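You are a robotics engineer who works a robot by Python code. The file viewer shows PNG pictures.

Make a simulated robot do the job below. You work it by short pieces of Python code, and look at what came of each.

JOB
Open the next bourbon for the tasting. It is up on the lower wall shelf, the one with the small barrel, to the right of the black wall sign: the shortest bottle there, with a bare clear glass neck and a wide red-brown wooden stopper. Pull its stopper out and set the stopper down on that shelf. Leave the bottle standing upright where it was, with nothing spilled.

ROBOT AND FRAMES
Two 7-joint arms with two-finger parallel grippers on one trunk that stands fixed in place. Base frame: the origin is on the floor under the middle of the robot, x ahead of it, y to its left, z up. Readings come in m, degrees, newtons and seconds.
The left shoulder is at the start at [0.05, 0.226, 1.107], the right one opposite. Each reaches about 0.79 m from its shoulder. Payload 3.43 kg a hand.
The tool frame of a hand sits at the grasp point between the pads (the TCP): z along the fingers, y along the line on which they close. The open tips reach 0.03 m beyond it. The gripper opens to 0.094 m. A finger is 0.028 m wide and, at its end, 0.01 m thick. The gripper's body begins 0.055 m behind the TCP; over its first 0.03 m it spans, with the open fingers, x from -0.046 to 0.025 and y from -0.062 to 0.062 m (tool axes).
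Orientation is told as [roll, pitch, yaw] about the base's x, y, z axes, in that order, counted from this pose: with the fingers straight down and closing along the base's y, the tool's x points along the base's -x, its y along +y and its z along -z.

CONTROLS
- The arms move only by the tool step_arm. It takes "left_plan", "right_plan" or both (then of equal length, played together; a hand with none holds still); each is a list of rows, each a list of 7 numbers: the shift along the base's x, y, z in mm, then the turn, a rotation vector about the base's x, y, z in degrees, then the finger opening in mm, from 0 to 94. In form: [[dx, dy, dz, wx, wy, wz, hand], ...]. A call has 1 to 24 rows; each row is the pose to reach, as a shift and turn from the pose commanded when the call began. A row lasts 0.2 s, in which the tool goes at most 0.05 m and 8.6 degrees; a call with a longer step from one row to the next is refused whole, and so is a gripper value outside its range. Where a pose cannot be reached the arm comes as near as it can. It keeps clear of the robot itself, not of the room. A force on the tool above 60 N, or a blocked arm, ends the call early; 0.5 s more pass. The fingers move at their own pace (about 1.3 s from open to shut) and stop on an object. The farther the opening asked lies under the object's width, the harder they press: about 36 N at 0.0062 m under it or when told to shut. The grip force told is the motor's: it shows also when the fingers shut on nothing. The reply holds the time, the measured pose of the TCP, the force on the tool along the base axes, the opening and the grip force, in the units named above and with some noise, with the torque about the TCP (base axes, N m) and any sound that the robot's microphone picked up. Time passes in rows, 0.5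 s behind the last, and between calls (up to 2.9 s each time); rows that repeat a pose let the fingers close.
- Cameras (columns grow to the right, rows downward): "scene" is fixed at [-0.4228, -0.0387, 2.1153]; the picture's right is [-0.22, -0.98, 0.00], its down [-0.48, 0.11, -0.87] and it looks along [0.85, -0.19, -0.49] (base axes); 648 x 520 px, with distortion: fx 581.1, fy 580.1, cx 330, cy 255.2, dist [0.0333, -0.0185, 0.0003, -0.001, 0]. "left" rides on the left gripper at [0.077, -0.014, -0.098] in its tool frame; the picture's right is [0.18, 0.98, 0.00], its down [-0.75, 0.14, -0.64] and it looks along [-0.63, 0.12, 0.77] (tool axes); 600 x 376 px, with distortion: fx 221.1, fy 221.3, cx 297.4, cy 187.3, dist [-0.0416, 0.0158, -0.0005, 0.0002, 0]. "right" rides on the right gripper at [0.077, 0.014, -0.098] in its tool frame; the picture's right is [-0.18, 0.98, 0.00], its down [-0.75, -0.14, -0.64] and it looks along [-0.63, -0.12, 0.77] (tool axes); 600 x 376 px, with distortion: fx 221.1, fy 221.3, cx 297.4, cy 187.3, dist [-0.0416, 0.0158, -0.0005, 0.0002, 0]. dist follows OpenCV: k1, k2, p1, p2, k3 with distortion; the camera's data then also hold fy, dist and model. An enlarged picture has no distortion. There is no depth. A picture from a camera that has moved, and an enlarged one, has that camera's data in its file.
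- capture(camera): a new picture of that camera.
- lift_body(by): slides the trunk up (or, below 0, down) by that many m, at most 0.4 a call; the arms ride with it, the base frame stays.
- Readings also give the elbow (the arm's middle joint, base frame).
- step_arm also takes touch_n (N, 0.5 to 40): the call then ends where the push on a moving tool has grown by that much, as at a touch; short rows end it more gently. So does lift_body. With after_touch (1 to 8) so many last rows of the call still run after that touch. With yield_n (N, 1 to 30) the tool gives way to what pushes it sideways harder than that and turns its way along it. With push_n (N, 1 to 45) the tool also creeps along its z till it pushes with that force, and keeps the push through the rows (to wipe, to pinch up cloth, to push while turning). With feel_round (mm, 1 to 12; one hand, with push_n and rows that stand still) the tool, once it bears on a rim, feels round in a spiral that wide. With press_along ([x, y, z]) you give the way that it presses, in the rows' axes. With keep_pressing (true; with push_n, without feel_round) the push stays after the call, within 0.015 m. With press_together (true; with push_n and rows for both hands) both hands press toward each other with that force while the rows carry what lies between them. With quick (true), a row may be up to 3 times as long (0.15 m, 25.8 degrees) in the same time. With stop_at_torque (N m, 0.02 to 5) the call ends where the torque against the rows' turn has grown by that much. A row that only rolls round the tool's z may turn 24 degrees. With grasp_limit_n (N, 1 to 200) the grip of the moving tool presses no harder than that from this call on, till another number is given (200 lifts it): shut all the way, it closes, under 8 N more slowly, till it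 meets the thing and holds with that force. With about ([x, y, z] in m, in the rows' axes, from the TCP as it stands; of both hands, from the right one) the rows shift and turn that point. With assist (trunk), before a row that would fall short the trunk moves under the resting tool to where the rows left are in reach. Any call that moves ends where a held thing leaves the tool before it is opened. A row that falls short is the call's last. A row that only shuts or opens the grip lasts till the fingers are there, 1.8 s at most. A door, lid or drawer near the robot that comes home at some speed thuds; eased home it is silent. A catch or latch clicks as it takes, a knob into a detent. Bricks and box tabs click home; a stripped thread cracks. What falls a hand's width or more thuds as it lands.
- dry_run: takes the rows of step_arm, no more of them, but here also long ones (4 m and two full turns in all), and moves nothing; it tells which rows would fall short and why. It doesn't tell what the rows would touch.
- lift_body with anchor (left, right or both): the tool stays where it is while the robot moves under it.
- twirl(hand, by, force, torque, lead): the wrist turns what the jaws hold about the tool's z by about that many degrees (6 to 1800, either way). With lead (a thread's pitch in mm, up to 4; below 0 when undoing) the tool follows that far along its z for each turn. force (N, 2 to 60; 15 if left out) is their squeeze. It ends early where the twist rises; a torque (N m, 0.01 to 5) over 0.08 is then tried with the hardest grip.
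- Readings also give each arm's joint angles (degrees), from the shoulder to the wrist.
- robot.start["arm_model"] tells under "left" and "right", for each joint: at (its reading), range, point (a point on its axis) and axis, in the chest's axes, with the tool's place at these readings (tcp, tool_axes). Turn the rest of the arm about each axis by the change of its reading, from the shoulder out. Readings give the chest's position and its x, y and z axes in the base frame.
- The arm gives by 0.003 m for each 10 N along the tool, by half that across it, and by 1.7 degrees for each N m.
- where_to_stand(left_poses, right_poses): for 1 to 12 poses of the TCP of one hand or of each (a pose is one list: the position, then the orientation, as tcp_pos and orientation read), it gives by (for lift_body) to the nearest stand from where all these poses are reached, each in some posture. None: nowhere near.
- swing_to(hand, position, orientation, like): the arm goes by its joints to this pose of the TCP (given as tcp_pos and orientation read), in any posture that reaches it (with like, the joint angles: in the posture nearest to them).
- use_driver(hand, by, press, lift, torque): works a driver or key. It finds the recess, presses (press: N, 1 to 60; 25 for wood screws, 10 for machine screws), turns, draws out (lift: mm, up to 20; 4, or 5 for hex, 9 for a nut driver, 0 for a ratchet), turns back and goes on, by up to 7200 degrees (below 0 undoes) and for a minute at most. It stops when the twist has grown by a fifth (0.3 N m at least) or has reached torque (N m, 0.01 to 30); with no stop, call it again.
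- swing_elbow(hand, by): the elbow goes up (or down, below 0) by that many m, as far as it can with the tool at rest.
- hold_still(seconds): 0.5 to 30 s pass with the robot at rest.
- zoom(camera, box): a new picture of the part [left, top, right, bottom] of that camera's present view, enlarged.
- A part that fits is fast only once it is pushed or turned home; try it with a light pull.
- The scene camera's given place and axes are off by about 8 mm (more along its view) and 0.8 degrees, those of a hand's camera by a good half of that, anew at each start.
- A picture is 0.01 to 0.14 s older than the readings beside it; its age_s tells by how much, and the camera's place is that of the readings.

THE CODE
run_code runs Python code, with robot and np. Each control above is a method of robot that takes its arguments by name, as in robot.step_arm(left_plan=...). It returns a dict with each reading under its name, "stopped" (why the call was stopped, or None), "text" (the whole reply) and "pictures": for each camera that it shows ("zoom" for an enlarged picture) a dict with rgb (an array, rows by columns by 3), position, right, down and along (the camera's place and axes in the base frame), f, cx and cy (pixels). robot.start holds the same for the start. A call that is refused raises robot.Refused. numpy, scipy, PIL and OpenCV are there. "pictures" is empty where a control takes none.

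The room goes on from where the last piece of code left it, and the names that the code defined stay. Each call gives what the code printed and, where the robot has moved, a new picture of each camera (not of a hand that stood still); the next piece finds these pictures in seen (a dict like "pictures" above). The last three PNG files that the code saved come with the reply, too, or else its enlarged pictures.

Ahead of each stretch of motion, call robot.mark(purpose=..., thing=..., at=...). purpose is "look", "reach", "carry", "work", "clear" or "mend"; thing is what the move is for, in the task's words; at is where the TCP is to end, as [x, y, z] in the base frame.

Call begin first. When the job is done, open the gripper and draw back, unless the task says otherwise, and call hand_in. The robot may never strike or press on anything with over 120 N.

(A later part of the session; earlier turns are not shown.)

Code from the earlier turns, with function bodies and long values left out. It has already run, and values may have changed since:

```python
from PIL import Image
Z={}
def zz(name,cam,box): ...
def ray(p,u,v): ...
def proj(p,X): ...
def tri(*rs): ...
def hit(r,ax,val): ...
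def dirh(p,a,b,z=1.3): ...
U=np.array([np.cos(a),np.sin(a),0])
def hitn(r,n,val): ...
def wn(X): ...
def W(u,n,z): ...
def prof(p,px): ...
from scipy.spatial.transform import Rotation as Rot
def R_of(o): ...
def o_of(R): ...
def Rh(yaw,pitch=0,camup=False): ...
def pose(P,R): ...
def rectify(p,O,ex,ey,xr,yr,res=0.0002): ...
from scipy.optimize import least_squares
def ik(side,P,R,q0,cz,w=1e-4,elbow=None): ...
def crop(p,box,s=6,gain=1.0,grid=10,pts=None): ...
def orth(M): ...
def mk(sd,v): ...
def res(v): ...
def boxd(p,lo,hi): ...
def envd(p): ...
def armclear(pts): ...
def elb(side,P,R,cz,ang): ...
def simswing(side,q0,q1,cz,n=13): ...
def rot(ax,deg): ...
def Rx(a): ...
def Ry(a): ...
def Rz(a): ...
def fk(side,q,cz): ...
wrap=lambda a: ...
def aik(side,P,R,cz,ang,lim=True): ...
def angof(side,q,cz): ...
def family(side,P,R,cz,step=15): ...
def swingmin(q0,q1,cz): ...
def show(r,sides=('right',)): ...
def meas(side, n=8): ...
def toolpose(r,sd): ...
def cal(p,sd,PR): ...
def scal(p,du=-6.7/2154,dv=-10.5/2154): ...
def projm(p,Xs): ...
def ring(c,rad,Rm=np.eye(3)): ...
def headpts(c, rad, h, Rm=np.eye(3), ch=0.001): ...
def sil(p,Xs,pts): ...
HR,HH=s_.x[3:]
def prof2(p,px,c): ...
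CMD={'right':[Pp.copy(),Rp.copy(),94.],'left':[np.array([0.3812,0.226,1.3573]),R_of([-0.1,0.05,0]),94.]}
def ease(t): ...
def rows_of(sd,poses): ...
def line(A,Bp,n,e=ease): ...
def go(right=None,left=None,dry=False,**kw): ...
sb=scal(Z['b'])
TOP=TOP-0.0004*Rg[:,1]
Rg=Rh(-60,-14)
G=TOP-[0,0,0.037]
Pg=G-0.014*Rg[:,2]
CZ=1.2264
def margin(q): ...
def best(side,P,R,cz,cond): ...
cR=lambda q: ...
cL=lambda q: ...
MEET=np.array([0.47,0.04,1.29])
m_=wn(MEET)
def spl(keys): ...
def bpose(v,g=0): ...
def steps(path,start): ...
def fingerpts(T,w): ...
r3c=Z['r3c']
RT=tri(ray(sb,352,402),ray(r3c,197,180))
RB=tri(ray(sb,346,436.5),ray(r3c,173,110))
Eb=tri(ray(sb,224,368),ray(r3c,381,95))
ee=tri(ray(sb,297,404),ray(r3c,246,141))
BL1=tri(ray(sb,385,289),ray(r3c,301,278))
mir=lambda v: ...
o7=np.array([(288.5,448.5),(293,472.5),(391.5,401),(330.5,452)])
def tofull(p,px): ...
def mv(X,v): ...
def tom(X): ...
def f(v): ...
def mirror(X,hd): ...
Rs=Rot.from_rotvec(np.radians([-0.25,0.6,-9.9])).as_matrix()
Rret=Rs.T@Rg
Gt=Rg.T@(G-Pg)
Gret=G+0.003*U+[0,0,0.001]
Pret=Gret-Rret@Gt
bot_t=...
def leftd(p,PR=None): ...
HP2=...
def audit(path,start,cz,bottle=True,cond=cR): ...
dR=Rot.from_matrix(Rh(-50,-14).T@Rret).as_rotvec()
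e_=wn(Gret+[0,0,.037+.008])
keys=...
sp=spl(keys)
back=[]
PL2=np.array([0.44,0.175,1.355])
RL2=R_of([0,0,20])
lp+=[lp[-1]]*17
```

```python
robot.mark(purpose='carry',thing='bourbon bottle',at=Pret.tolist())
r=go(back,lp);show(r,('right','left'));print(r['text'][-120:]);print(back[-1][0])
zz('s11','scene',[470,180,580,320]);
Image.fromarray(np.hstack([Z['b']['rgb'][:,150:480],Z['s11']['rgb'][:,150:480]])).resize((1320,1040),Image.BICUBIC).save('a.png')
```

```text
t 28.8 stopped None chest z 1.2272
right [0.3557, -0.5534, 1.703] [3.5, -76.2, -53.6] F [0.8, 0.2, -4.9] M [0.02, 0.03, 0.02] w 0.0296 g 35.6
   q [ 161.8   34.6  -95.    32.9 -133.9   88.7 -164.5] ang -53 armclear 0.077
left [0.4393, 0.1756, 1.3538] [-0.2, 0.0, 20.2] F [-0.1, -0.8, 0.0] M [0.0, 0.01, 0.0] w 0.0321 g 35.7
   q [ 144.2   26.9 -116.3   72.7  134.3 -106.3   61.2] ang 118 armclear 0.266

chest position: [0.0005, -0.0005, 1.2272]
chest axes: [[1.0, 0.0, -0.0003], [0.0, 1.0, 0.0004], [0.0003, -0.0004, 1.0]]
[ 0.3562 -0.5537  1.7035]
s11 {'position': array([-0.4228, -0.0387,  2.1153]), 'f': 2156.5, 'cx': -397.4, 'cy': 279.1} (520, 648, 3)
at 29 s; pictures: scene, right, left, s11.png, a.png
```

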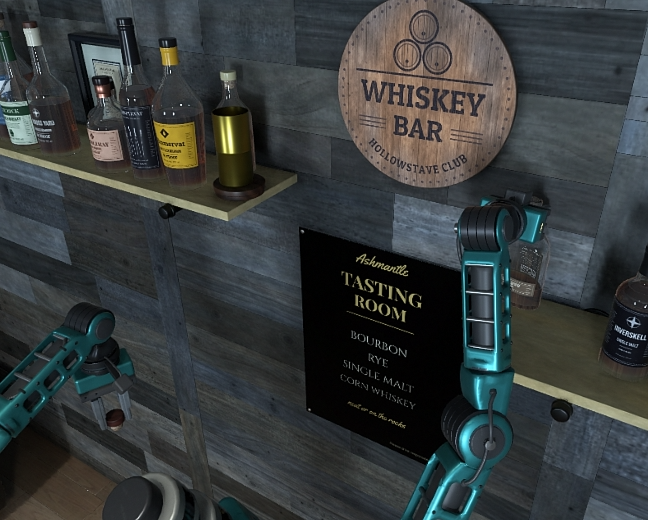

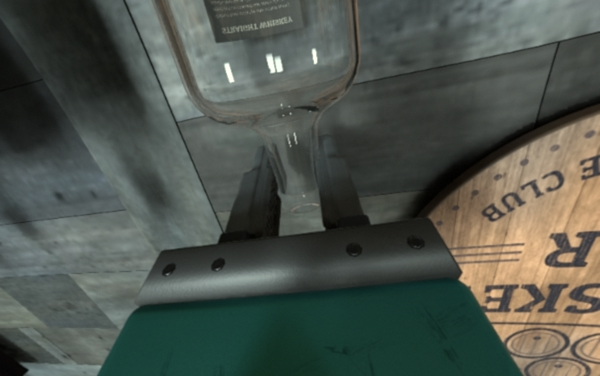

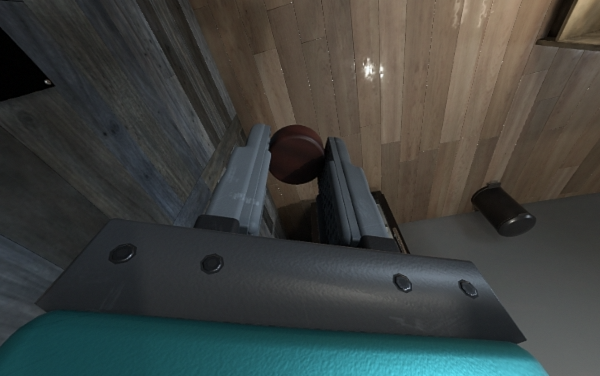

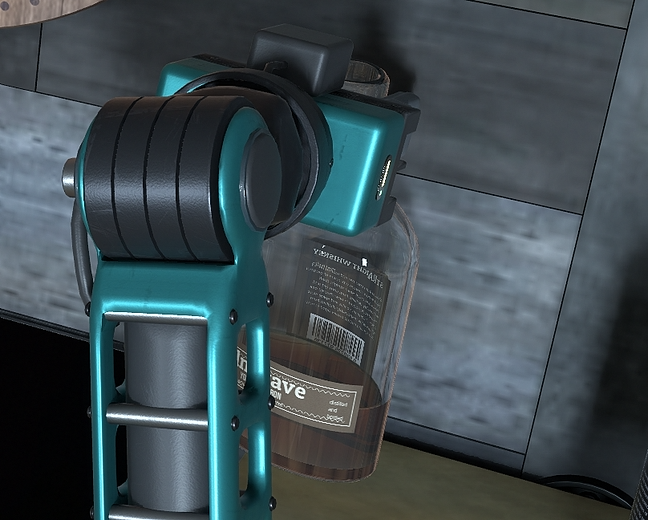

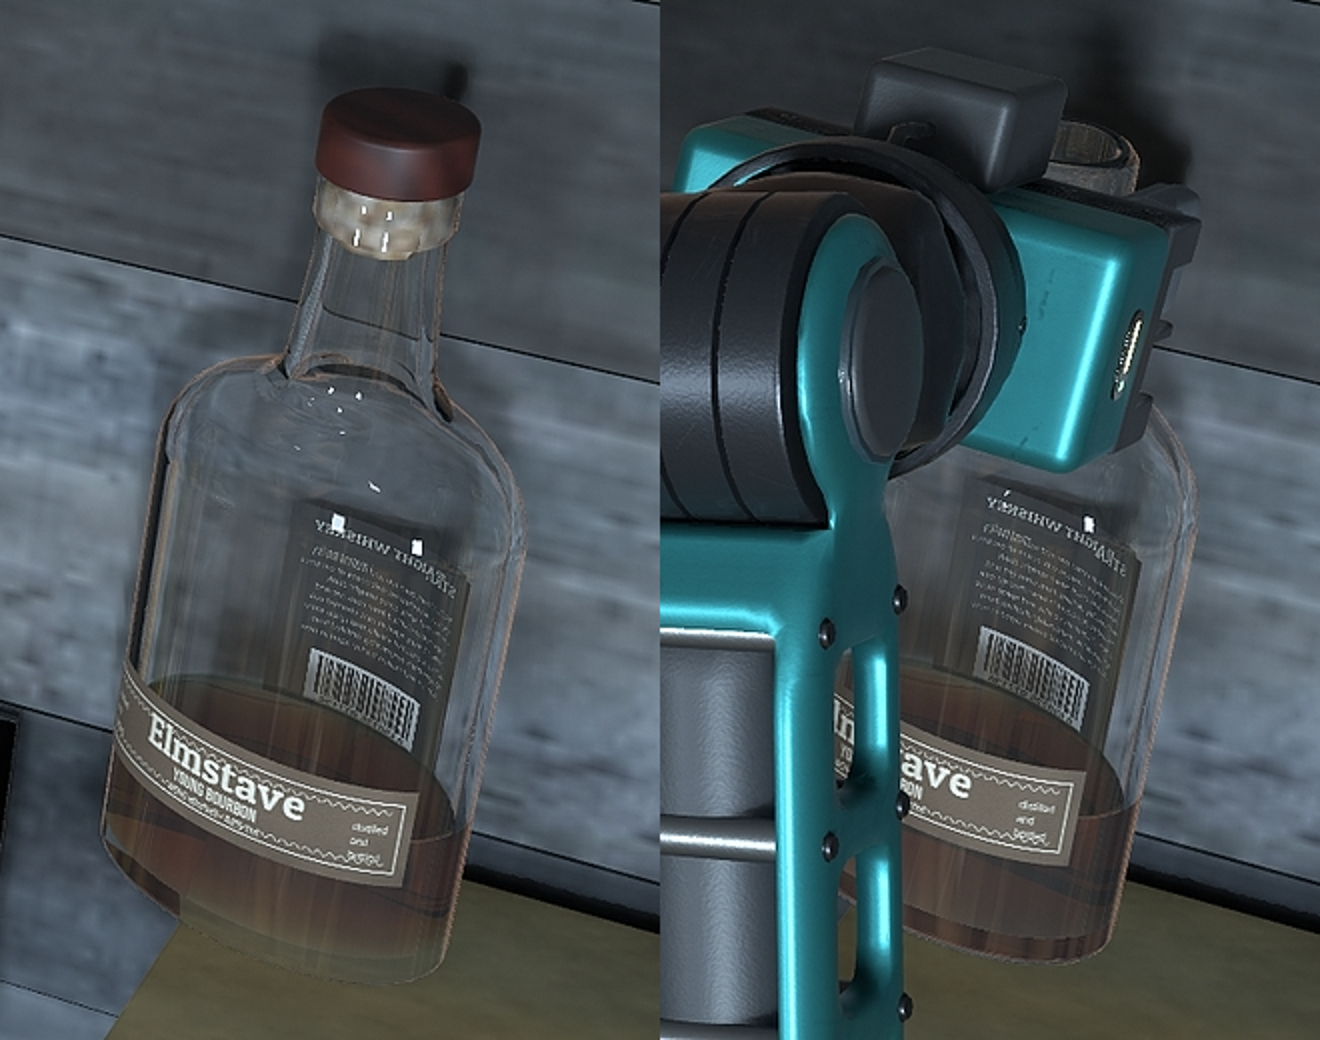

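```python
P0=CMD['right'][0].copy()
r=go([[P0-[0,0,d/1000],Rret,0] for d in(2,4,5.5,6.5,7.3,8.1,8.9,9.7)],touch_n=3.5);show(r);print(r['text'][-200:])
zz('s12','scene',[470,180,580,320]);
Image.fromarray(np.hstack([Z['b']['rgb'][:,150:480],Z['s12']['rgb'][:,150:480]])).resize((1320,1040),Image.BICUBIC).save('a.png')
```

```text
t 31.2 stopped stopped in row 8 (right hand): the force on the tool changed by as much as was asked; the commanded pose now lies on the row's line, as far along as the tool got chest z 1.2271
right [0.3562, -0.5535, 1.6957] [3.9, -76.2, -54.1] F [0.2, 0.6, -4.0] M [0.01, -0.03, -0.01] w 0.0296 g 35.6
   q [ 161.7   37.6  -95.1   38.3 -134.    90.1 -162.4] ang -53 armclear 0.069
 1.0, 0.0003], [0.0004, -0.0003, 1.0]]
stopped in row 8 (right hand): the force on the tool changed by as much as was asked; the commanded pose now lies on the row's line, as far along as the tool got
s12 {'position': array([-0.4228, -0.0387,  2.1153]), 'f': 2156.5, 'cx': -397.4, 'cy': 279.1} (520, 648, 3)
at 31 s; pictures: scene, right, s12.png, a.png
```

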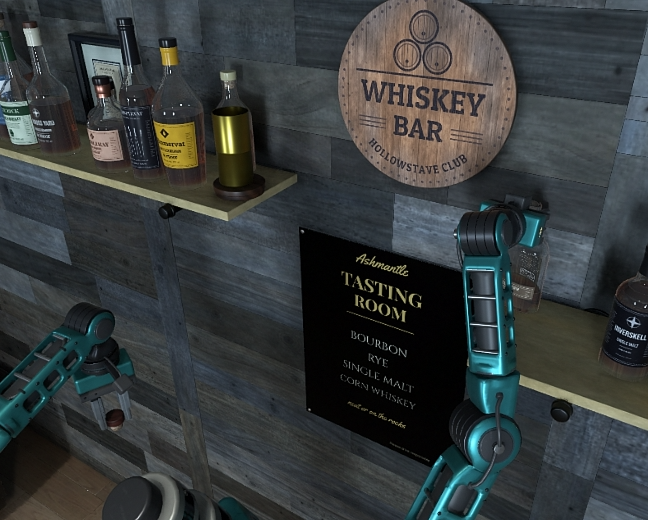

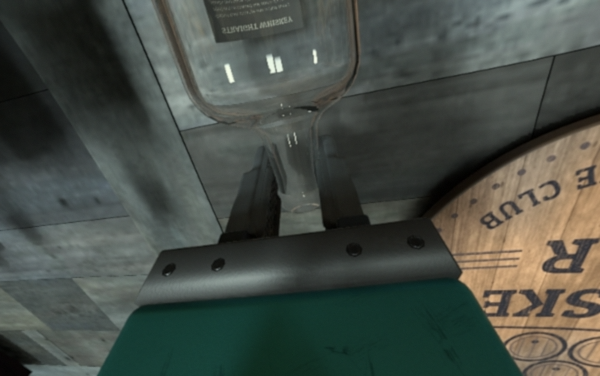

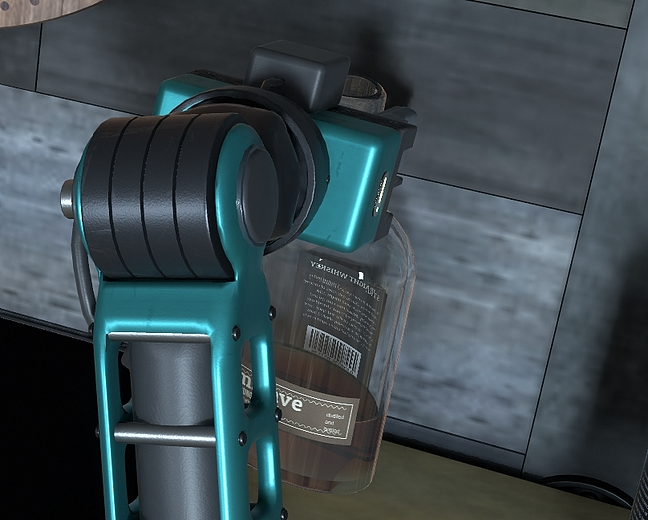

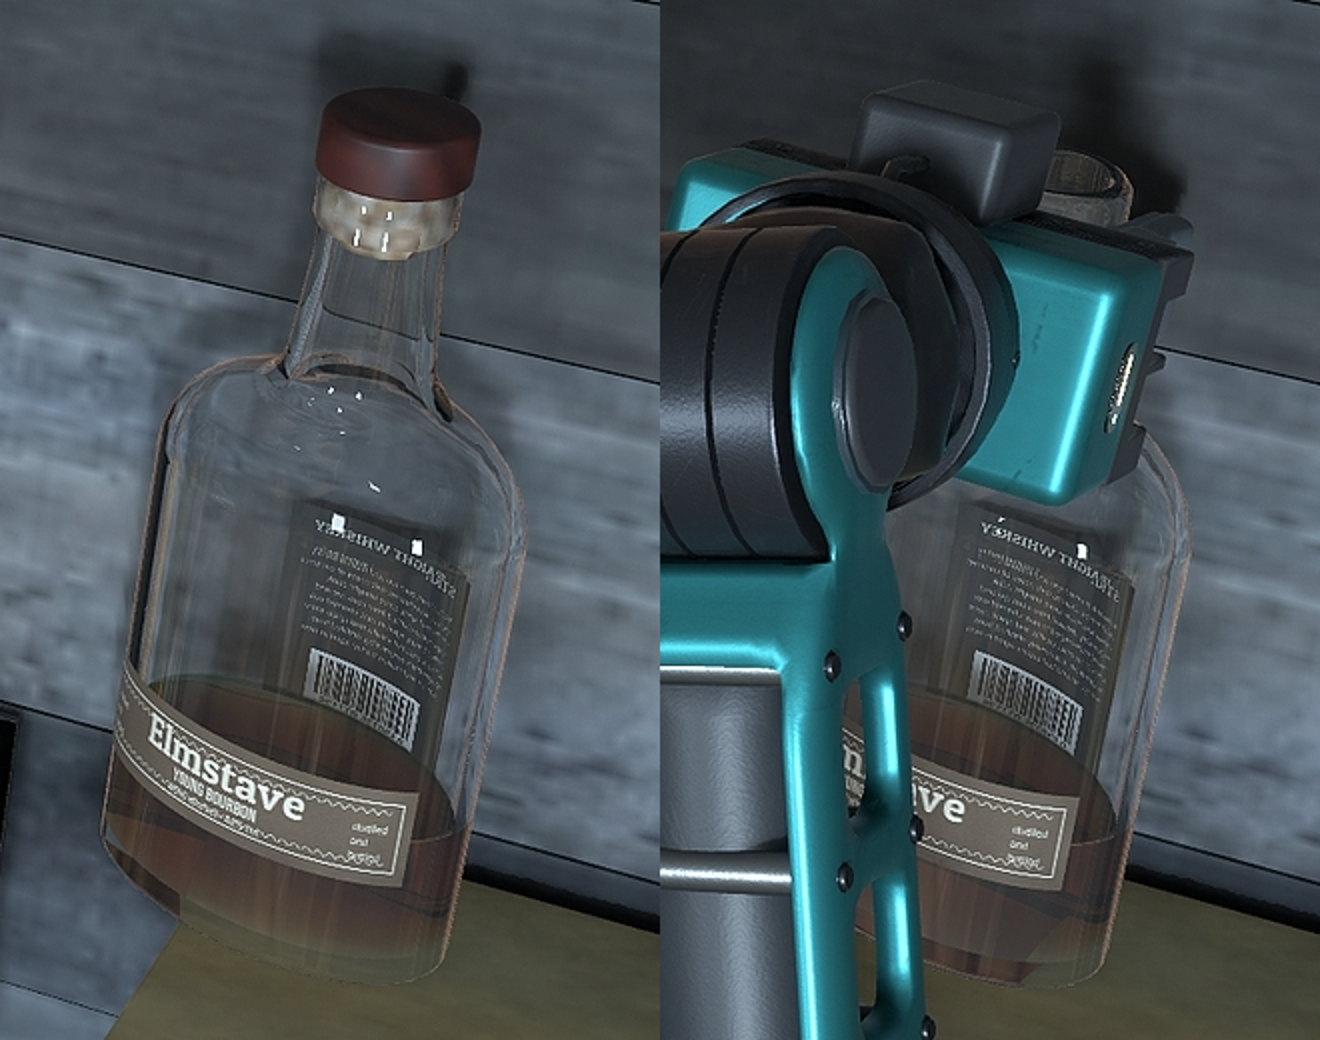

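```python
CMD['right']=[np.array([P0[0],P0[1],toolpose(r,'right')[0][2]]),Rret.copy(),0]
P1_=CMD['right'][0]-[0,0,.0007]
r=go([[P1_,Rret,0]]);show(r)
robot.mark(purpose='clear',thing='bourbon bottle',at=P1_.tolist())
r=go([[P1_,Rret,50]]);show(r);print(r['text'][-100:])
zz('s13','scene',[470,180,580,320]);
```

```text
t 31.5 stopped None chest z 1.2272
right [0.3562, -0.5535, 1.6957] [3.9, -76.2, -54.1] F [0.6, -0.3, -3.8] M [0.07, -0.03, -0.02] w 0.0296 g 35.9
   q [ 161.7   37.5  -95.1   38.3 -134.    90.1 -162.4] ang -53 armclear 0.069
t 33.1 stopped None chest z 1.2272
right [0.3573, -0.5542, 1.6946] [3.9, -76.2, -54.1] F [0.3, 0.1, -0.7] M [-0.03, -0.03, 0.03] w 0.0497 g 0.1
   q [ 161.6   38.   -95.1   38.8 -134.    90.1 -162.2] ang -53 armclear 0.067
0003, -0.0002, 1.2272]
chest axes: [[1.0, 0.0, -0.0001], [0.0, 1.0, 0.0001], [0.0001, -0.0001, 1.0]]
s13 {'position': array([-0.4228, -0.0387,  2.1153]), 'f': 2156.5, 'cx': -397.4, 'cy': 279.1} (520, 648, 3)
at 33 s; pictures: scene, right, s13.png
```

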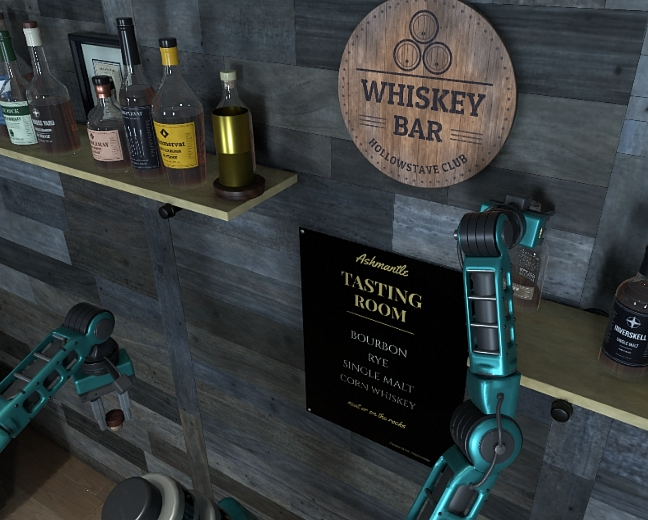

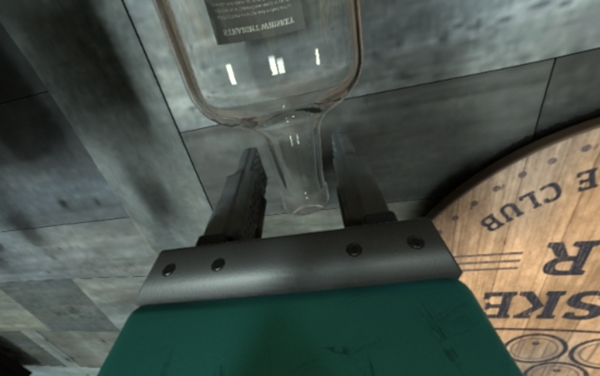

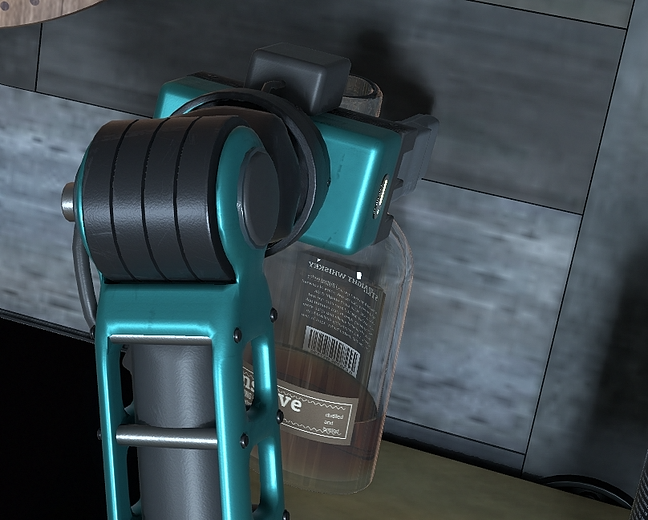

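```python
cR2=lambda q:q[5]>0 and q[1]<80 and q[4]<0
for cz in(1.227,1.18,1.14,1.10,1.06):
  for yaw in(-36,-44,-52):
    R=Rh(yaw,0,True);P=W(0.195,0.505,1.551)-0.018*R[:,2]
    fe=[(ang,armclear(fk('right',q,cz)[2]),margin(q),q) for ang in range(-140,11,3) for q in aik('right',P,R,cz,ang) if cR2(q)]
    if fe:b=max(fe,key=lambda t:t[2]);print(cz,yaw,' ang %d..%d min %.3f best %d c%.3f m%.0f %s'%(fe[0][0],fe[-1][0],min(t[1] for t in fe),b[0],b[1],b[2],b[3].round()))
R=Rh(-44,0,True);P=W(0.195,0.505,1.551)-0.018*R[:,2];family('right',P,R,1.227,10)
```

```text
1.227 -36  ang -2..4 min 0.076 best 1 c0.079 m3 [ 155.   79.  -64.  115. -125.  112.   28.]
1.227 -44  ang -11..-11 min 0.080 best -11 c0.080 m-0 [ 164.   77.  -77.  117. -131.  115.   31.]
1.18 -36  ang 1..7 min 0.078 best 1 c0.085 m4 [ 166.   72.  -75.  104. -126.  111.   25.]
1.18 -44  ang -11..-8 min 0.083 best -11 c0.086 m1 [ 169.   70.  -82.  106. -132.  113.   29.]
1.14 -36  ang 1..10 min 0.083 best 4 c0.088 m5 [ 165.   65.  -72.   94. -129.  110.   21.]
1.14 -44  ang -8..-5 min 0.088 best -8 c0.090 m2 [ 167.   63.  -78.   96. -135.  113.   24.]
1.1 -36  ang 4..10 min 0.092 best 7 c0.094 m5 [ 165.   57.  -70.   83. -133.  109.   16.]
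1.1 -44  ang -8..4 min 0.094 best -5 c0.098 m4 [ 166.   56.  -75.   85. -139.  111.   19.]
1.1 -52  ang -23..-17 min 0.101 best -20 c0.102 m2 [ 166.   54.  -79.   86. -146.  113.   21.]
1.06 -36  ang 7..10 min 0.103 best 10 c0.103 m3 [ 167.   49.  -69.   70. -137.  107.   11.]
1.06 -44  ang -5..10 min 0.107 best 1 c0.108 m6 [ 164.   48.  -69.   72. -146.  109.   12.]
1.06 -52  ang -20..-5 min 0.114 best -14 c0.114 m4 [ 163.   46.  -72.   73. -153.  111.   14.]
-70 [  59.  141.   -1.  117.   81.  -69. -128.] el [-0.141 -0.417  1.367] clear 151
-70 [ 59. 141.  -1. 117. -99.  69.  52.] el [-0.141 -0.417  1.367] clear 151
-60 [  58.  133.    5.  117.   77.  -77. -130.] el [-0.115 -0.448  1.353] clear 146
-60 [  58.  133.    5.  117. -103.   77.   50.] el [-0.115 -0.448  1.353] clear 146
-50 [  56.  124.   12.  117.   72.  -86. -132.] el [-0.084 -0.474  1.341] clear 138
-50 [  56.  124.   12.  117. -108.   86.   48.] el [-0.084 -0.474  1.341] clear 138
-40 [  51.  116.   22.  117.   67.  -94. -135.] el [-0.048 -0.495  1.33 ] clear 126
-40 [  51.  116.   22.  117. -113.   94.   45.] el [-0.048 -0.495  1.33 ] clear 126
-30 [  40.  109.   37.  117.   62. -102. -139.] el [-0.009 -0.509  1.321] clear 109
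-30 [  40.  109.   37.  117. -118.  102.   41.] el [-0.009 -0.509  1.321] clear 109
-20 [  17.  104.   65.  117.   55. -109. -143.] el [ 0.032 -0.517  1.315] clear 92
-20 [  17.  104.   65.  117. -125.  109.   37.] el [ 0.032 -0.517  1.315] clear 92
90 [ 121.   -0.   25.  117.  -56. -109.  120.] el [ 0.303 -0.234  1.397] clear 132
90 [121.  -0.  25. 117. 124. 109. -60.] el [ 0.303 -0.234  1.397] clear 132
100 [ 124.   -7.   30.  117.  -62. -101.  115.] el [ 0.29  -0.196  1.412] clear 147
100 [124.  -7.  30. 117. 118. 101. -65.] el [ 0.29  -0.196  1.412] clear 147
110 [129. -15.  37. 117. -68. -93. 111.] el [ 0.271 -0.161  1.427] clear 153
110 [129. -15.  37. 117. 112.  93. -69.] el [ 0.271 -0.161  1.427] clear 153
120 [135. -21.  44. 117. -73. -85. 108.] el [ 0.245 -0.13   1.441] clear 153
120 [135. -21.  44. 117. 107.  85. -72.] el [ 0.245 -0.13   1.441] clear 153
at 33 s; pictures: none, as the robot has not moved
```

```python
HP3=np.vstack([[[x,y,z] for x in(-.028,.028) for y in np.linspace(-.053,.053,5) for z in(-.055,-.08,-.11)],[[-.046,y,z] for y in(-.02,.02) for z in(-.07,-.11)],[[.046*np.cos(t),.046*np.sin(t),z] for t in np.linspace(0,6.28,12) for z in(-.12,-.16,-.2)]])
for cz in(1.227,1.14):
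 for pit in(0,10):
  for yaw in(-15,-25,-35,-44):
    R=Rh(yaw,pit,True);P=W(0.185,0.498,1.553)-0.018*R[:,2]
    fe=[(ang,armclear(fk('right',q,cz)[2]),margin(q),q) for ang in range(-90,91,3) for q in aik('right',P,R,cz,ang) if cR2(q)]
    if fe:b=max(fe,key=lambda t:t[2]);print(cz,pit,yaw,'hand %.3f'%envd(HP3@R.T+P).min(),' ang %d..%d min %.3f best %d c%.3f m%.0f %s'%(fe[0][0],fe[-1][0],min(t[1] for t in fe),b[0],b[1],b[2],b[3].round()),fk('right',b[3],cz)[2][3])
```

```text
1.227 0 -15 hand 0.005  ang 18..27 min 0.059 best 18 c0.068 m7 [ 129.   79.  -29.  108. -109.  108.   20.] [ 0.0901 -0.5225  1.2817]
1.227 0 -25 hand 0.013  ang 12..18 min 0.069 best 12 c0.076 m5 [ 142.   79.  -46.  112. -117.  110.   25.] [ 0.0837 -0.5212  1.292 ]
1.227 0 -35 hand 0.024  ang 0..3 min 0.078 best 0 c0.082 m3 [ 161.   78.  -70.  116. -123.  112.   30.] [ 0.0704 -0.5192  1.3054]
1.227 10 -15 hand 0.000  ang 21..36 min 0.064 best 21 c0.075 m13 [  93.   78.    9.  116. -114.  102.   18.] [ 0.1102 -0.5233  1.25  ]
1.227 10 -25 hand 0.006  ang 15..30 min 0.071 best 15 c0.083 m10 [ 103.   79.   -5.  120. -123.  105.   22.] [ 0.1038 -0.5236  1.2598]
1.227 10 -35 hand 0.015  ang 6..15 min 0.080 best 6 c0.086 m6 [ 116.   79.  -23.  123. -133.  109.   25.] [ 0.1026 -0.522   1.2731]
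1.227 10 -44 hand 0.021  ang -9..-3 min 0.085 best -9 c0.088 m3 [ 133.   79.  -46.  125. -140.  112.   29.] [ 0.0944 -0.5209  1.2871]
1.14 0 -15 hand 0.005  ang 15..33 min 0.068 best 21 c0.077 m8 [ 159.   66.  -57.   88. -114.  107.   14.] [ 0.0906 -0.4962  1.2738]
1.14 0 -25 hand 0.013  ang 12..24 min 0.078 best 15 c0.085 m6 [ 161.   65.  -64.   92. -122.  109.   18.] [ 0.0878 -0.4932  1.2805]
1.14 0 -35 hand 0.024  ang 3..9 min 0.086 best 3 c0.092 m3 [ 167.   64.  -74.   95. -127.  110.   23.] [ 0.0792 -0.4895  1.2892]
1.14 0 -44 hand 0.030  ang -12..-9 min 0.092 best -9 c0.092 m1 [ 165.   61.  -76.   96. -136.  114.   25.] [ 0.0871 -0.483   1.2985]
1.14 10 -15 hand 0.000  ang 12..45 min 0.069 best 18 c0.083 m18 [ 152.   72.  -52.   97. -115.   97.   17.] [ 0.0894 -0.5104  1.2405]
1.14 10 -25 hand 0.006  ang 9..39 min 0.078 best 15 c0.091 m13 [ 151.   70.  -54.  101. -125.  102.   19.] [ 0.0963 -0.5058  1.25  ]
1.14 10 -35 hand 0.015  ang 0..27 min 0.089 best 3 c0.097 m10 [ 160.   69.  -67.  104. -132.  103.   24.] [ 0.0861 -0.5033  1.2597]
1.14 10 -44 hand 0.021  ang -12..9 min 0.097 best -9 c0.100 m7 [ 159.   67.  -70.  105. -141.  108.   25.] [ 0.0925 -0.4976  1.2702]
at 33 s; pictures: none, as the robot has not moved
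```

```python
TL=toolpose(r,'left');CZ=1.2272
corkc=TL[0]+TL[1]@[0,0,0.049]
def swingfull(q0,q1,cz,n=25,verbose=False):
    P0=fk('right',q0,cz)[0];P1=fk('right',q1,cz)[0];d=(P1-P0)/np.linalg.norm(P1-P0);o=[]
    for t in np.linspace(0,1,n):
        P,R,pts=fk('right',q0+t*(q1-q0),cz);hp=np.vstack([HP2,HP3])@R.T+P
        o.append((np.linalg.norm(np.cross(P-P0,d)),armclear(pts),envd(hp).min(),leftd(hp)))
        if verbose:print('%.2f'%t,P,R[:,2].round(2),np.round(o[-1],3))
    o=np.array(o);return 'dev %.3f arm %.3f hand %.3f left %.3f'%(o[:,0].max(),*o[:,1:].min(0))
for yaw in(60,72):
    Rho=Rh(yaw,0);Pho=corkc-0.018*Rho[:,2]
    print(yaw,best('right',Pho,Rho,CZ,cR))
    Pq=Pho-0.07*Rho[:,2]-[0,0,.025];b=best('right',Pq,Rho,CZ,cR);print(b);qa=b[0][2]
    for up_ in(0.06,0.10):
      for ang in(-60,-45,-30):
        R=Rh(-44,0,True);P=W(0.195,0.505,1.551+up_)-0.018*R[:,2]
        for qb in [q for q in aik('right',P,R,CZ,ang) if q[5]>0]:print('  ',up_,ang,qb.round(),swingfull(qa,qb,CZ))
```

```text
60 ((np.float64(14.436898203901393), -40, array([  61.,   -1.,  -46.,  112., -150.,   55., -155.])), 8)
((np.float64(16.1603997829813), -40, array([  54.,    9.,  -44.,  127., -148.,   58., -153.])), 7)
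   0.06 -60 [  47.  136.   15.  103. -100.   78.   44.] dev 0.322 arm 0.006 hand -0.004 left 0.035
   0.06 -45 [  40.  125.   30.  103. -108.   89.   41.] dev 0.325 arm 0.006 hand -0.008 left 0.035
   0.06 -30 [  25.  116.   53.  103. -118.  100.   37.] dev 0.342 arm 0.009 hand -0.019 left 0.035
   0.1 -60 [ 40. 138.  21.  93. -98.  78.  40.] dev 0.367 arm 0.000 hand -0.035 left 0.035
   0.1 -45 [  32.  129.   37.   93. -107.   89.   37.] dev 0.371 arm 0.000 hand -0.039 left 0.035
   0.1 -30 [  19.  122.   59.   93. -118.   99.   33.] dev 0.387 arm 0.000 hand -0.047 left 0.035
72 ((np.float64(29.837791541474047), -80, array([  89.,   19.,  -75.,  106., -134.,   21., -134.])), 6)
((np.float64(24.758521010984964), -80, array([  86.,   33.,  -75.,  119., -136.,   19., -133.])), 6)
   0.06 -60 [  47.  136.   15.  103. -100.   78.   44.] dev 0.284 arm 0.008 hand -0.007 left 0.042
   0.06 -45 [  40.  125.   30.  103. -108.   89.   41.] dev 0.280 arm 0.009 hand -0.006 left 0.042
   0.06 -30 [  25.  116.   53.  103. -118.  100.   37.] dev 0.284 arm 0.006 hand -0.011 left 0.042
   0.1 -60 [ 40. 138.  21.  93. -98.  78.  40.] dev 0.323 arm 0.000 hand -0.038 left 0.042
   0.1 -45 [  32.  129.   37.   93. -107.   89.   37.] dev 0.319 arm 0.000 hand -0.037 left 0.042
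   0.1 -30 [  19.  122.   59.   93. -118.   99.   33.] dev 0.322 arm 0.000 hand -0.041 left 0.042
at 33 s; pictures: none, as the robot has not moved
```

```python
PIT=6
cR3=lambda q:q[5]>0 and q[1]<88 and q[4]<0 and q[0]>60
def scan(P,R,cz,cond=cR3):
    fe=[(ang,armclear(fk('right',q,cz)[2]),margin(q),q) for ang in range(-120,91,3) for q in aik('right',P,R,cz,ang) if cond(q)]
    if not fe:return 'none',None
    b=max(fe,key=lambda t:t[2]);return 'hand %.3f'%envd(HP3@R.T+P).min()+' ang %d..%d min %.3f best %d c%.3f m%.0f %s'%(fe[0][0],fe[-1][0],min(t[1] for t in fe),b[0],b[1],b[2],b[3].round()),b[3]
for cz in(1.227,1.14):
    print('cz',cz)
    Rho=Rh(66,-PIT);Pq=corkc+[0,0,cz-CZ]-0.088*Rho[:,2]-[0,0,.025];s,qa=scan(Pq,Rho,cz,cR);print(s)
    for yaw,u,n,z_ in[(25,-0.08,0.40,1.54),(10,0.0,0.43,1.58),(-5,0.06,0.46,1.595),(-20,0.13,0.49,1.595),(-34,0.185,0.503,1.58),(-35,0.187,0.503,1.552)]:
        R=Rh(yaw,PIT,True);P=W(u,n,z_)-0.018*R[:,2];s,q=scan(P,R,cz);print(yaw,(P-.19*R[:,2]).round(3),s,swingfull(qa,q,cz) if q is not None else '')
```

```text
cz 1.227
hand 0.303 ang -108..-24 min 0.170 best -90 c0.215 m22 [  99.   32.  -82.  122. -141.   28. -116.]
25 [ 0.156 -0.308  1.518] hand 0.085 ang -57..15 min 0.080 best -51 c0.081 m21 [148.  74. -76. 123. -93.  58.  45.] dev 0.071 arm 0.081 hand 0.067 left 0.035
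10 [ 0.106 -0.335  1.558] hand 0.053 ang -27..24 min 0.063 best -18 c0.064 m29 [141.  72. -56. 115. -98.  81.  40.] dev 0.105 arm 0.064 hand 0.046 left 0.033
-5 [ 0.083 -0.345  1.573] hand 0.044 ang -12..21 min 0.057 best -6 c0.062 m22 [ 147.   71.  -58.  112. -107.   93.   37.] dev 0.127 arm 0.059 hand 0.027 left 0.031
-20 [ 0.068 -0.363  1.573] hand 0.041 ang -3..21 min 0.053 best 0 c0.067 m15 [ 153.   74.  -62.  111. -116.  100.   31.] dev 0.150 arm 0.058 hand 0.023 left 0.030
-34 [ 0.062 -0.367  1.558] hand 0.028 ang -3..15 min 0.060 best 0 c0.077 m9 [ 157.   78.  -67.  114. -126.  106.   28.] dev 0.167 arm 0.063 hand 0.017 left 0.030
-35 [ 0.062 -0.365  1.53 ] hand 0.016 ang -3..12 min 0.074 best -3 c0.089 m10 [ 159.   83.  -71.  120. -125.  105.   30.] dev 0.162 arm 0.073 hand 0.000 left 0.032
cz 1.14
hand 0.363 ang -108..-24 min 0.214 best -90 c0.215 m22 [  99.   32.  -82.  122. -141.   28. -116.]
25 [ 0.156 -0.308  1.518] hand 0.085 ang -57..24 min 0.100 best -30 c0.109 m38 [131.  55. -46. 104. -98.  77.  37.] dev 0.094 arm 0.109 hand 0.073 left 0.061
10 [ 0.106 -0.335  1.558] hand 0.053 ang -24..33 min 0.083 best -6 c0.086 m26 [ 144.   55.  -51.   94. -104.   89.   32.] dev 0.128 arm 0.086 hand 0.046 left 0.061
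-5 [ 0.083 -0.345  1.573] hand 0.044 ang -12..33 min 0.079 best 3 c0.079 m18 [ 152.   56.  -56.   90. -113.   97.   27.] dev 0.150 arm 0.079 hand 0.027 left 0.063
-20 [ 0.068 -0.363  1.573] hand 0.041 ang 0..33 min 0.074 best 9 c0.077 m13 [ 156.   58.  -59.   89. -124.  102.   21.] dev 0.172 arm 0.077 hand 0.023 left 0.067
-34 [ 0.062 -0.367  1.558] hand 0.028 ang 0..27 min 0.076 best 6 c0.084 m9 [ 161.   62.  -67.   93. -132.  105.   19.] dev 0.186 arm 0.081 hand 0.017 left 0.072
-35 [ 0.062 -0.365  1.53 ] hand 0.016 ang 0..21 min 0.083 best 3 c0.092 m9 [ 161.   68.  -69.  100. -131.  106.   23.] dev 0.180 arm 0.089 hand 0.000 left 0.074
at 33 s; pictures: none, as the robot has not moved
```

```python
Rho=Rh(66,-PIT)
headbot=TL[0]+TL[1]@[0,0,0.033]
Gc=headbot-[0,0,0.0035+0.014]      # tool axis crosses the cork axis here
Pho=Gc-0.017*Rho[:,2];Ppre=Pho-0.045*Rh(66)[:,2];print(Pho,Ppre)
c0=CMD['right'][0]
keys=np.array([[0,*wn(c0),-50,-14],[3.2,*wn(c0-0.05*Rh(-50)[:,2]+[0,0,.008]),-50,-14],[6,0.06,0.54,1.705,-37,-13],[10.5,-0.11,0.47,1.655,-4,-12],[16,-0.26,0.35,1.49,35,-9],[20.5,-0.335,0.26,1.335,59,-7],[24,*wn(Ppre),66,-PIT]])
sp=spl(keys);pth=[]
for i in range(1,25):
    v=sp(i);pth.append([W(*v[:3]),Rh(v[3],v[4])@Rot.from_rotvec(dR*max(0,1-i/8)).as_matrix(),50 if i<8 else 42])
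print(steps(pth,CMD['right']));audit(pth,CMD['right'],CZ,False)
print([round(float(np.linalg.norm(((np.array([[x,y,z] for x in(-.014,.014) for y in(-.025,.025) for z in(.03,.015,0)])@b[1].T+b[0])-Gret)[:,:2],axis=1).min()),3) for b in pth[:7]])
print(go(pth,dry=True))
```

```text
[0.4325 0.1599 1.3055] [0.4142 0.1188 1.3055]
(np.float64(0.049808563671730276), np.float64(7.851715704193788))
  8mm  0.1d hand 0.030 L0.482 ang -70..-25 min 0.053 best -50 c0.069 m9 [ 161.   38.  -92.   40. -136.   92. -163.]
 19mm  0.1d hand 0.048 L0.475 ang -65..-25 min 0.059 best -45 c0.072 m9 [ 160.   38.  -86.   43. -141.   96. -163.]
 20mm  0.1d hand 0.068 L0.467 ang -60..-25 min 0.065 best -45 c0.080 m9 [ 161.   38.  -86.   47. -141.  100. -162.]
 22mm  1.7d hand 0.087 L0.455 ang -60..-25 min 0.069 best -45 c0.083 m9 [ 161.   38.  -83.   50. -141.  103. -161.]
 40mm  5.3d hand 0.107 L0.436 ang -65..-25 min 0.070 best -45 c0.085 m9 [ 158.   37.  -77.   53. -141.  106. -160.]
 42mm  6.1d hand 0.123 L0.418 ang -70..-25 min 0.072 best -55 c0.092 m10 [ 160.   36.  -81.   56. -131.  104. -156.]
 40mm  6.3d hand 0.136 L0.400 ang -80..-25 min 0.074 best -60 c0.092 m11 [ 158.   35.  -79.   58. -127.  104. -154.]
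 43mm  7.4d hand 0.149 L0.374 ang -85..-25 min 0.073 best -65 c0.087 m13 [ 156.   35.  -77.   63. -121.  102. -151.]
 45mm  7.9d hand 0.162 L0.342 ang -90..-30 min 0.070 best -70 c0.082 m16 [ 154.   35.  -77.   67. -115.   99. -147.]
 43mm  7.8d hand 0.177 L0.308 ang -100..-30 min 0.067 best -70 c0.072 m18 [ 149.   36.  -71.   72. -113.   97. -145.]
 41mm  7.4d hand 0.182 L0.278 ang -105..-30 min 0.066 best -75 c0.069 m23 [ 147.   37.  -72.   77. -107.   91. -142.]
 44mm  7.4d hand 0.153 L0.249 ang -105..-25 min 0.065 best -75 c0.065 m27 [ 142.   38.  -67.   84. -106.   88. -140.]
 47mm  7.4d hand 0.131 L0.223 ang -110..-25 min 0.067 best -80 c0.068 m31 [ 139.   40.  -69.   91. -103.   81. -136.]
 49mm  7.3d hand 0.122 L0.187 ang -115..-20 min 0.066 best -80 c0.081 m38 [ 132.   40.  -66.   98. -104.   76. -134.]
 48mm  6.9d hand 0.114 L0.151 ang -120..-10 min 0.065 best -85 c0.092 m39 [ 130.   42.  -69.  105. -103.   67. -131.]
 46mm  6.4d hand 0.128 L0.119 ang -125..-5 min 0.069 best -95 c0.094 m34 [ 134.   44.  -81.  110. -101.   53. -127.]
 47mm  6.2d hand 0.159 L0.089 ang -135..-5 min 0.076 best -105 c0.093 m29 [ 140.   44.  -93.  115. -104.   40. -122.]
 50mm  6.2d hand 0.178 L0.059 ang -140..-5 min 0.080 best -115 c0.086 m25 [ 145.   41. -106.  119. -114.   26. -109.]
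 47mm  5.6d hand 0.203 L0.042 ang -130..-10 min 0.077 best -120 c0.083 m23 [ 143.   38. -112.  121. -137.   19.  -88.]
 38mm  4.5d hand 0.228 L0.052 ang -120..-15 min 0.090 best -110 c0.123 m22 [ 128.   38. -101.  122. -140.   23.  -96.]
 26mm  3.1d hand 0.244 L0.037 ang -115..-20 min 0.118 best -100 c0.176 m23 [ 114.   35.  -90.  121. -137.   27. -108.]
 25mm  2.7d hand 0.257 L0.029 ang -115..-20 min 0.133 best -95 c0.211 m25 [ 107.   31.  -85.  119. -137.   28. -113.]
 20mm  2.1d hand 0.266 L0.016 ang -110..-25 min 0.164 best -90 c0.222 m27 [ 100.   28.  -80.  117. -137.   30. -119.]
  8mm  0.8d hand 0.269 L0.010 ang -110..-25 min 0.169 best -85 c0.224 m28 [  95.   26.  -76.  116. -135.   32. -125.]
[0.025, 0.025, 0.037, 0.048, 0.07, 0.107, 0.145]
every row is in reach
at 33 s; pictures: scene
```

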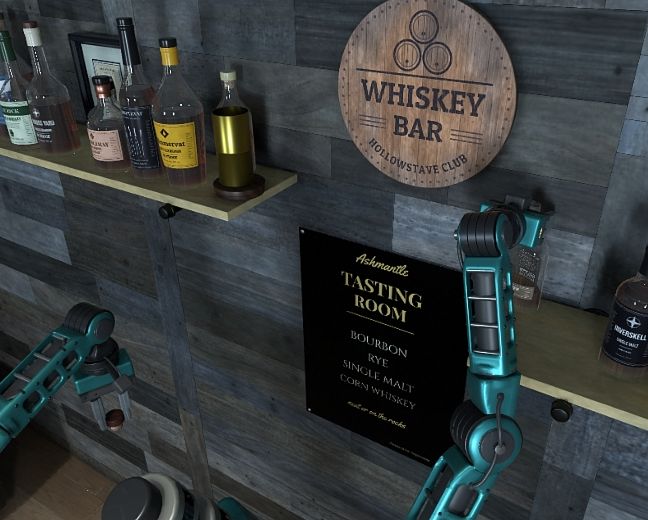

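```python
keys=np.array([[0,*wn(c0),-50,-14],[3.0,*wn(c0-0.05*Rh(-50)[:,2]+[0,0,.008]),-50,-14],[5.7,0.055,0.54,1.71,-38,-13],[10.2,-0.122,0.468,1.672,-5,-12],[15.6,-0.272,0.35,1.51,33,-9],[20.6,-0.338,0.262,1.34,59,-7],[24,*wn(Ppre),66,-PIT]])
sp=spl(keys);pth=[]
for i in range(1,25):
    v=sp(i);pth.append([W(*v[:3]),Rh(v[3],v[4])@Rot.from_rotvec(dR*max(0,1-i/8)).as_matrix(),50 if i<8 else 42])
st=steps(pth,CMD['right']);print(st)
mc=[min(armclear(fk('right',q,CZ)[2]) for ang in range(-130,-44,5) for q in aik('right',P,R,CZ,ang) if cR(q)) for P,R,g in pth];print(np.round(mc,3))
ml=[leftd(HP2@R.T+P) for P,R,g in pth];print(np.round(ml,3))
d=go(pth,dry=True);print(d)
if st[0]<.05 and st[1]<8.6 and 'every row' in d and min(mc[3:])>.068 and min(ml[:21])>.03:
    robot.mark(purpose='reach',thing='stopper',at=Pho.tolist())
    r=go(pth);show(r,('right','left'));print(r['text'][-100:])
    zz('r9','right',[220,95,400,235]);zz('s14','scene',[80,375,180,465]);zz('s15','scene',[470,180,580,320])
```

```text
(np.float64(0.050124871559857294), np.float64(7.947760669552059))
[0.065 0.073 0.081 0.085 0.086 0.084 0.082 0.081 0.079 0.077 0.074 0.071
 0.07  0.073 0.076 0.079 0.079 0.078 0.077 0.079 0.1   0.131 0.163 0.169]
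[0.482 0.474 0.466 0.45  0.426 0.407 0.385 0.357 0.324 0.29  0.258 0.226
 0.198 0.165 0.132 0.103 0.077 0.053 0.036 0.049 0.036 0.027 0.017 0.01 ]
every row is in reach
at 33 s; pictures: scene
```

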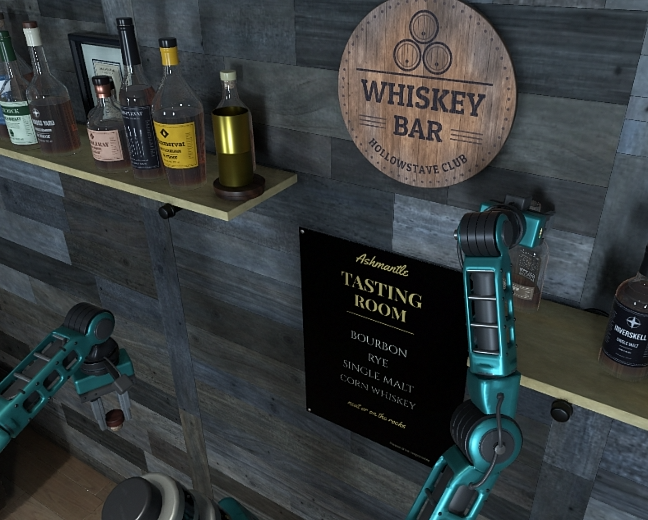

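```python
keys[5,0]=20.8;keys[4,0]=15.65
sp=spl(keys);pth=[]
for i in range(1,25):
    v=sp(i);pth.append([W(*v[:3]),Rh(v[3],v[4])@Rot.from_rotvec(dR*max(0,1-i/8)).as_matrix(),50 if i<8 else 42])
st=steps(pth,CMD['right']);print(st)
d=go(pth,dry=True);print(d)
if st[0]<.05 and st[1]<8.6 and 'every row' in d:
    robot.mark(purpose='reach',thing='stopper',at=Pho.tolist())
    r=go(pth);show(r,('right','left'));print(r['text'][-100:])
    zz('r9','right',[220,95,400,235]);zz('s14','scene',[80,375,180,465]);zz('s15','scene',[470,180,580,320])
```

```text
(np.float64(0.04968326163848644), np.float64(7.9500584219420185))
every row is in reach
t 38.3 stopped None chest z 1.2273
right [0.4121, 0.1183, 1.3036] [0.4, -83.9, 65.5] F [0.1, 0.6, -0.8] M [0.0, -0.01, 0.02] w 0.0417 g 0.0
   q [  95.1   25.8  -76.1  116.7 -135.3   32.3 -124.5] ang -85 armclear 0.224
left [0.4388, 0.176, 1.3539] [-0.2, 0.0, 20.2] F [-0.2, -0.1, -0.4] M [0.01, 0.03, -0.01] w 0.0321 g 36.0
   q [ 144.1   27.  -116.2   72.9  134.3 -106.2   61.2] ang 118 armclear 0.266
on: [-0.0001, 0.0004, 1.2273]
chest axes: [[1.0, 0.0, 0.0001], [0.0, 1.0, 0.0], [-0.0001, 0.0, 1.0]]
r9 {'position': array([0.3576, 0.0287, 1.2384]), 'f': 588.0, 'cx': 265.6, 'cy': 248.4} (377, 600, 3)
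s14 {'position': array([-0.4228, -0.0387,  2.1153]), 'f': 3365.8, 'cx': 1473.4, 'cy': -689.7} (520, 648, 3)
s15 {'position': array([-0.4228, -0.0387,  2.1153]), 'f': 2156.5, 'cx': -397.4, 'cy': 279.1} (520, 648, 3)
at 38 s; pictures: scene, right, r9.png, s14.png, s15.png
```

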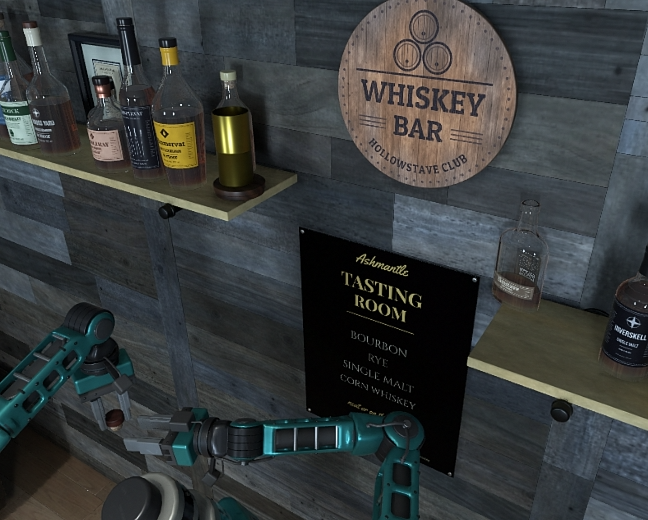

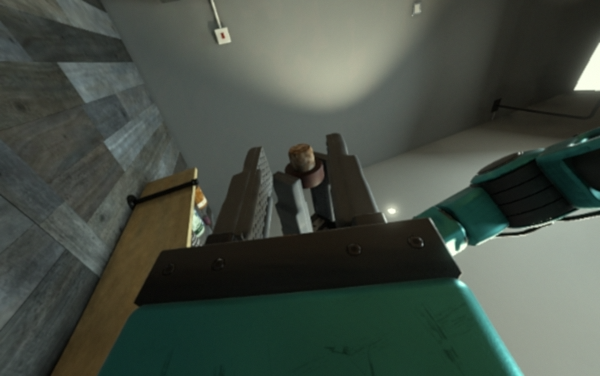

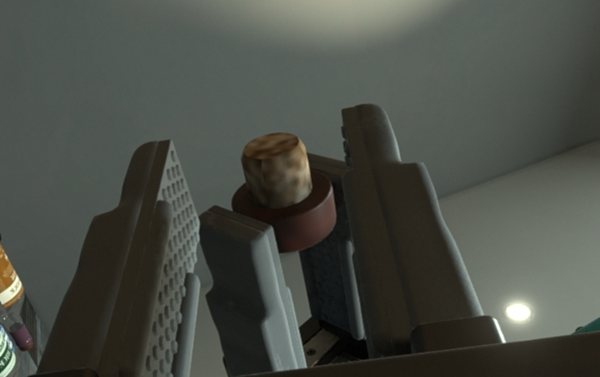

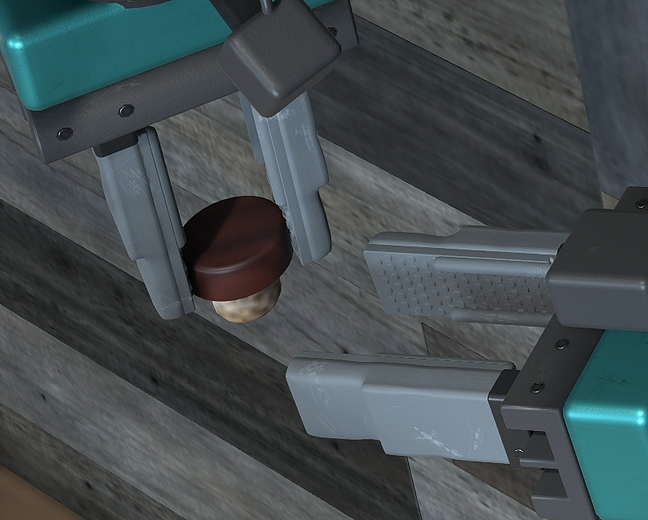

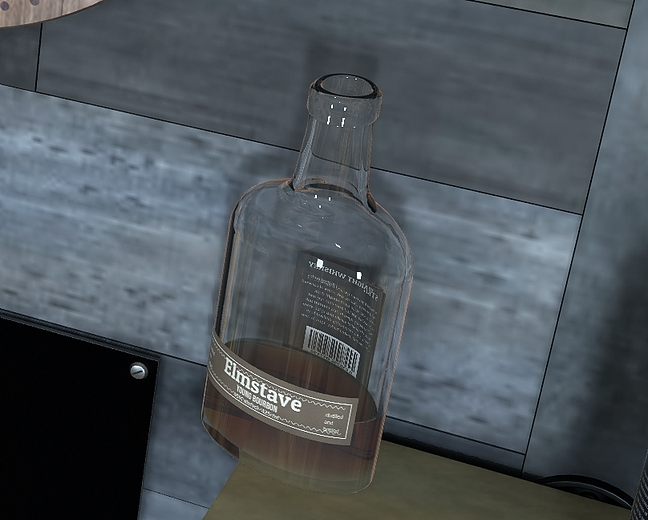

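```python
r_7=r;TR=toolpose(r,'right');TL=toolpose(r,'left');print(TR[0],CMD['right'][0])
r9=cal(Z['r9'],'right',TR);st_top=TL[0]+TL[1]@[0,0,.0185];Ru=TL[1]@np.diag([-1,1,-1.])
def stp(top,Rm):return np.vstack([headpts(top,HR,.0145,Rm)[::3],ring(top-.0145*Rm[:,2],.0098,Rm)[::4],ring(top-.031*Rm[:,2],.009,Rm)[::4]])
tips=np.array([[x,y,.03] for x in np.linspace(-.014,.014,8) for y in(-.026,-.0168,.0168,.026)])@TL[1].T+TL[0]
Image.fromarray(crop(Z['r9'],(150,95,380,285),4,2.2,20,projm(r9,np.vstack([stp(st_top,Ru),tips,fingerpts(TR,.0417)])))).save('a.png')
zz('l5','left',[170,40,380,200]);l5=cal(Z['l5'],'left',TL)
Image.fromarray(crop(Z['l5'],(100,0,480,350),3,1.6,20,projm(l5,np.vstack([stp(st_top,Ru),fingerpts(TR,.0417)])))).save('b.png')
```

```text
[0.4128 0.1188 1.3033] [0.4142 0.1188 1.3055]
l5 {'position': array([0.3725, 0.1343, 1.4521]), 'f': 509.5, 'cx': 353.3, 'cy': 346.8} (377, 600, 3)
at 38 s; pictures: a.png, l5.png, b.png
```

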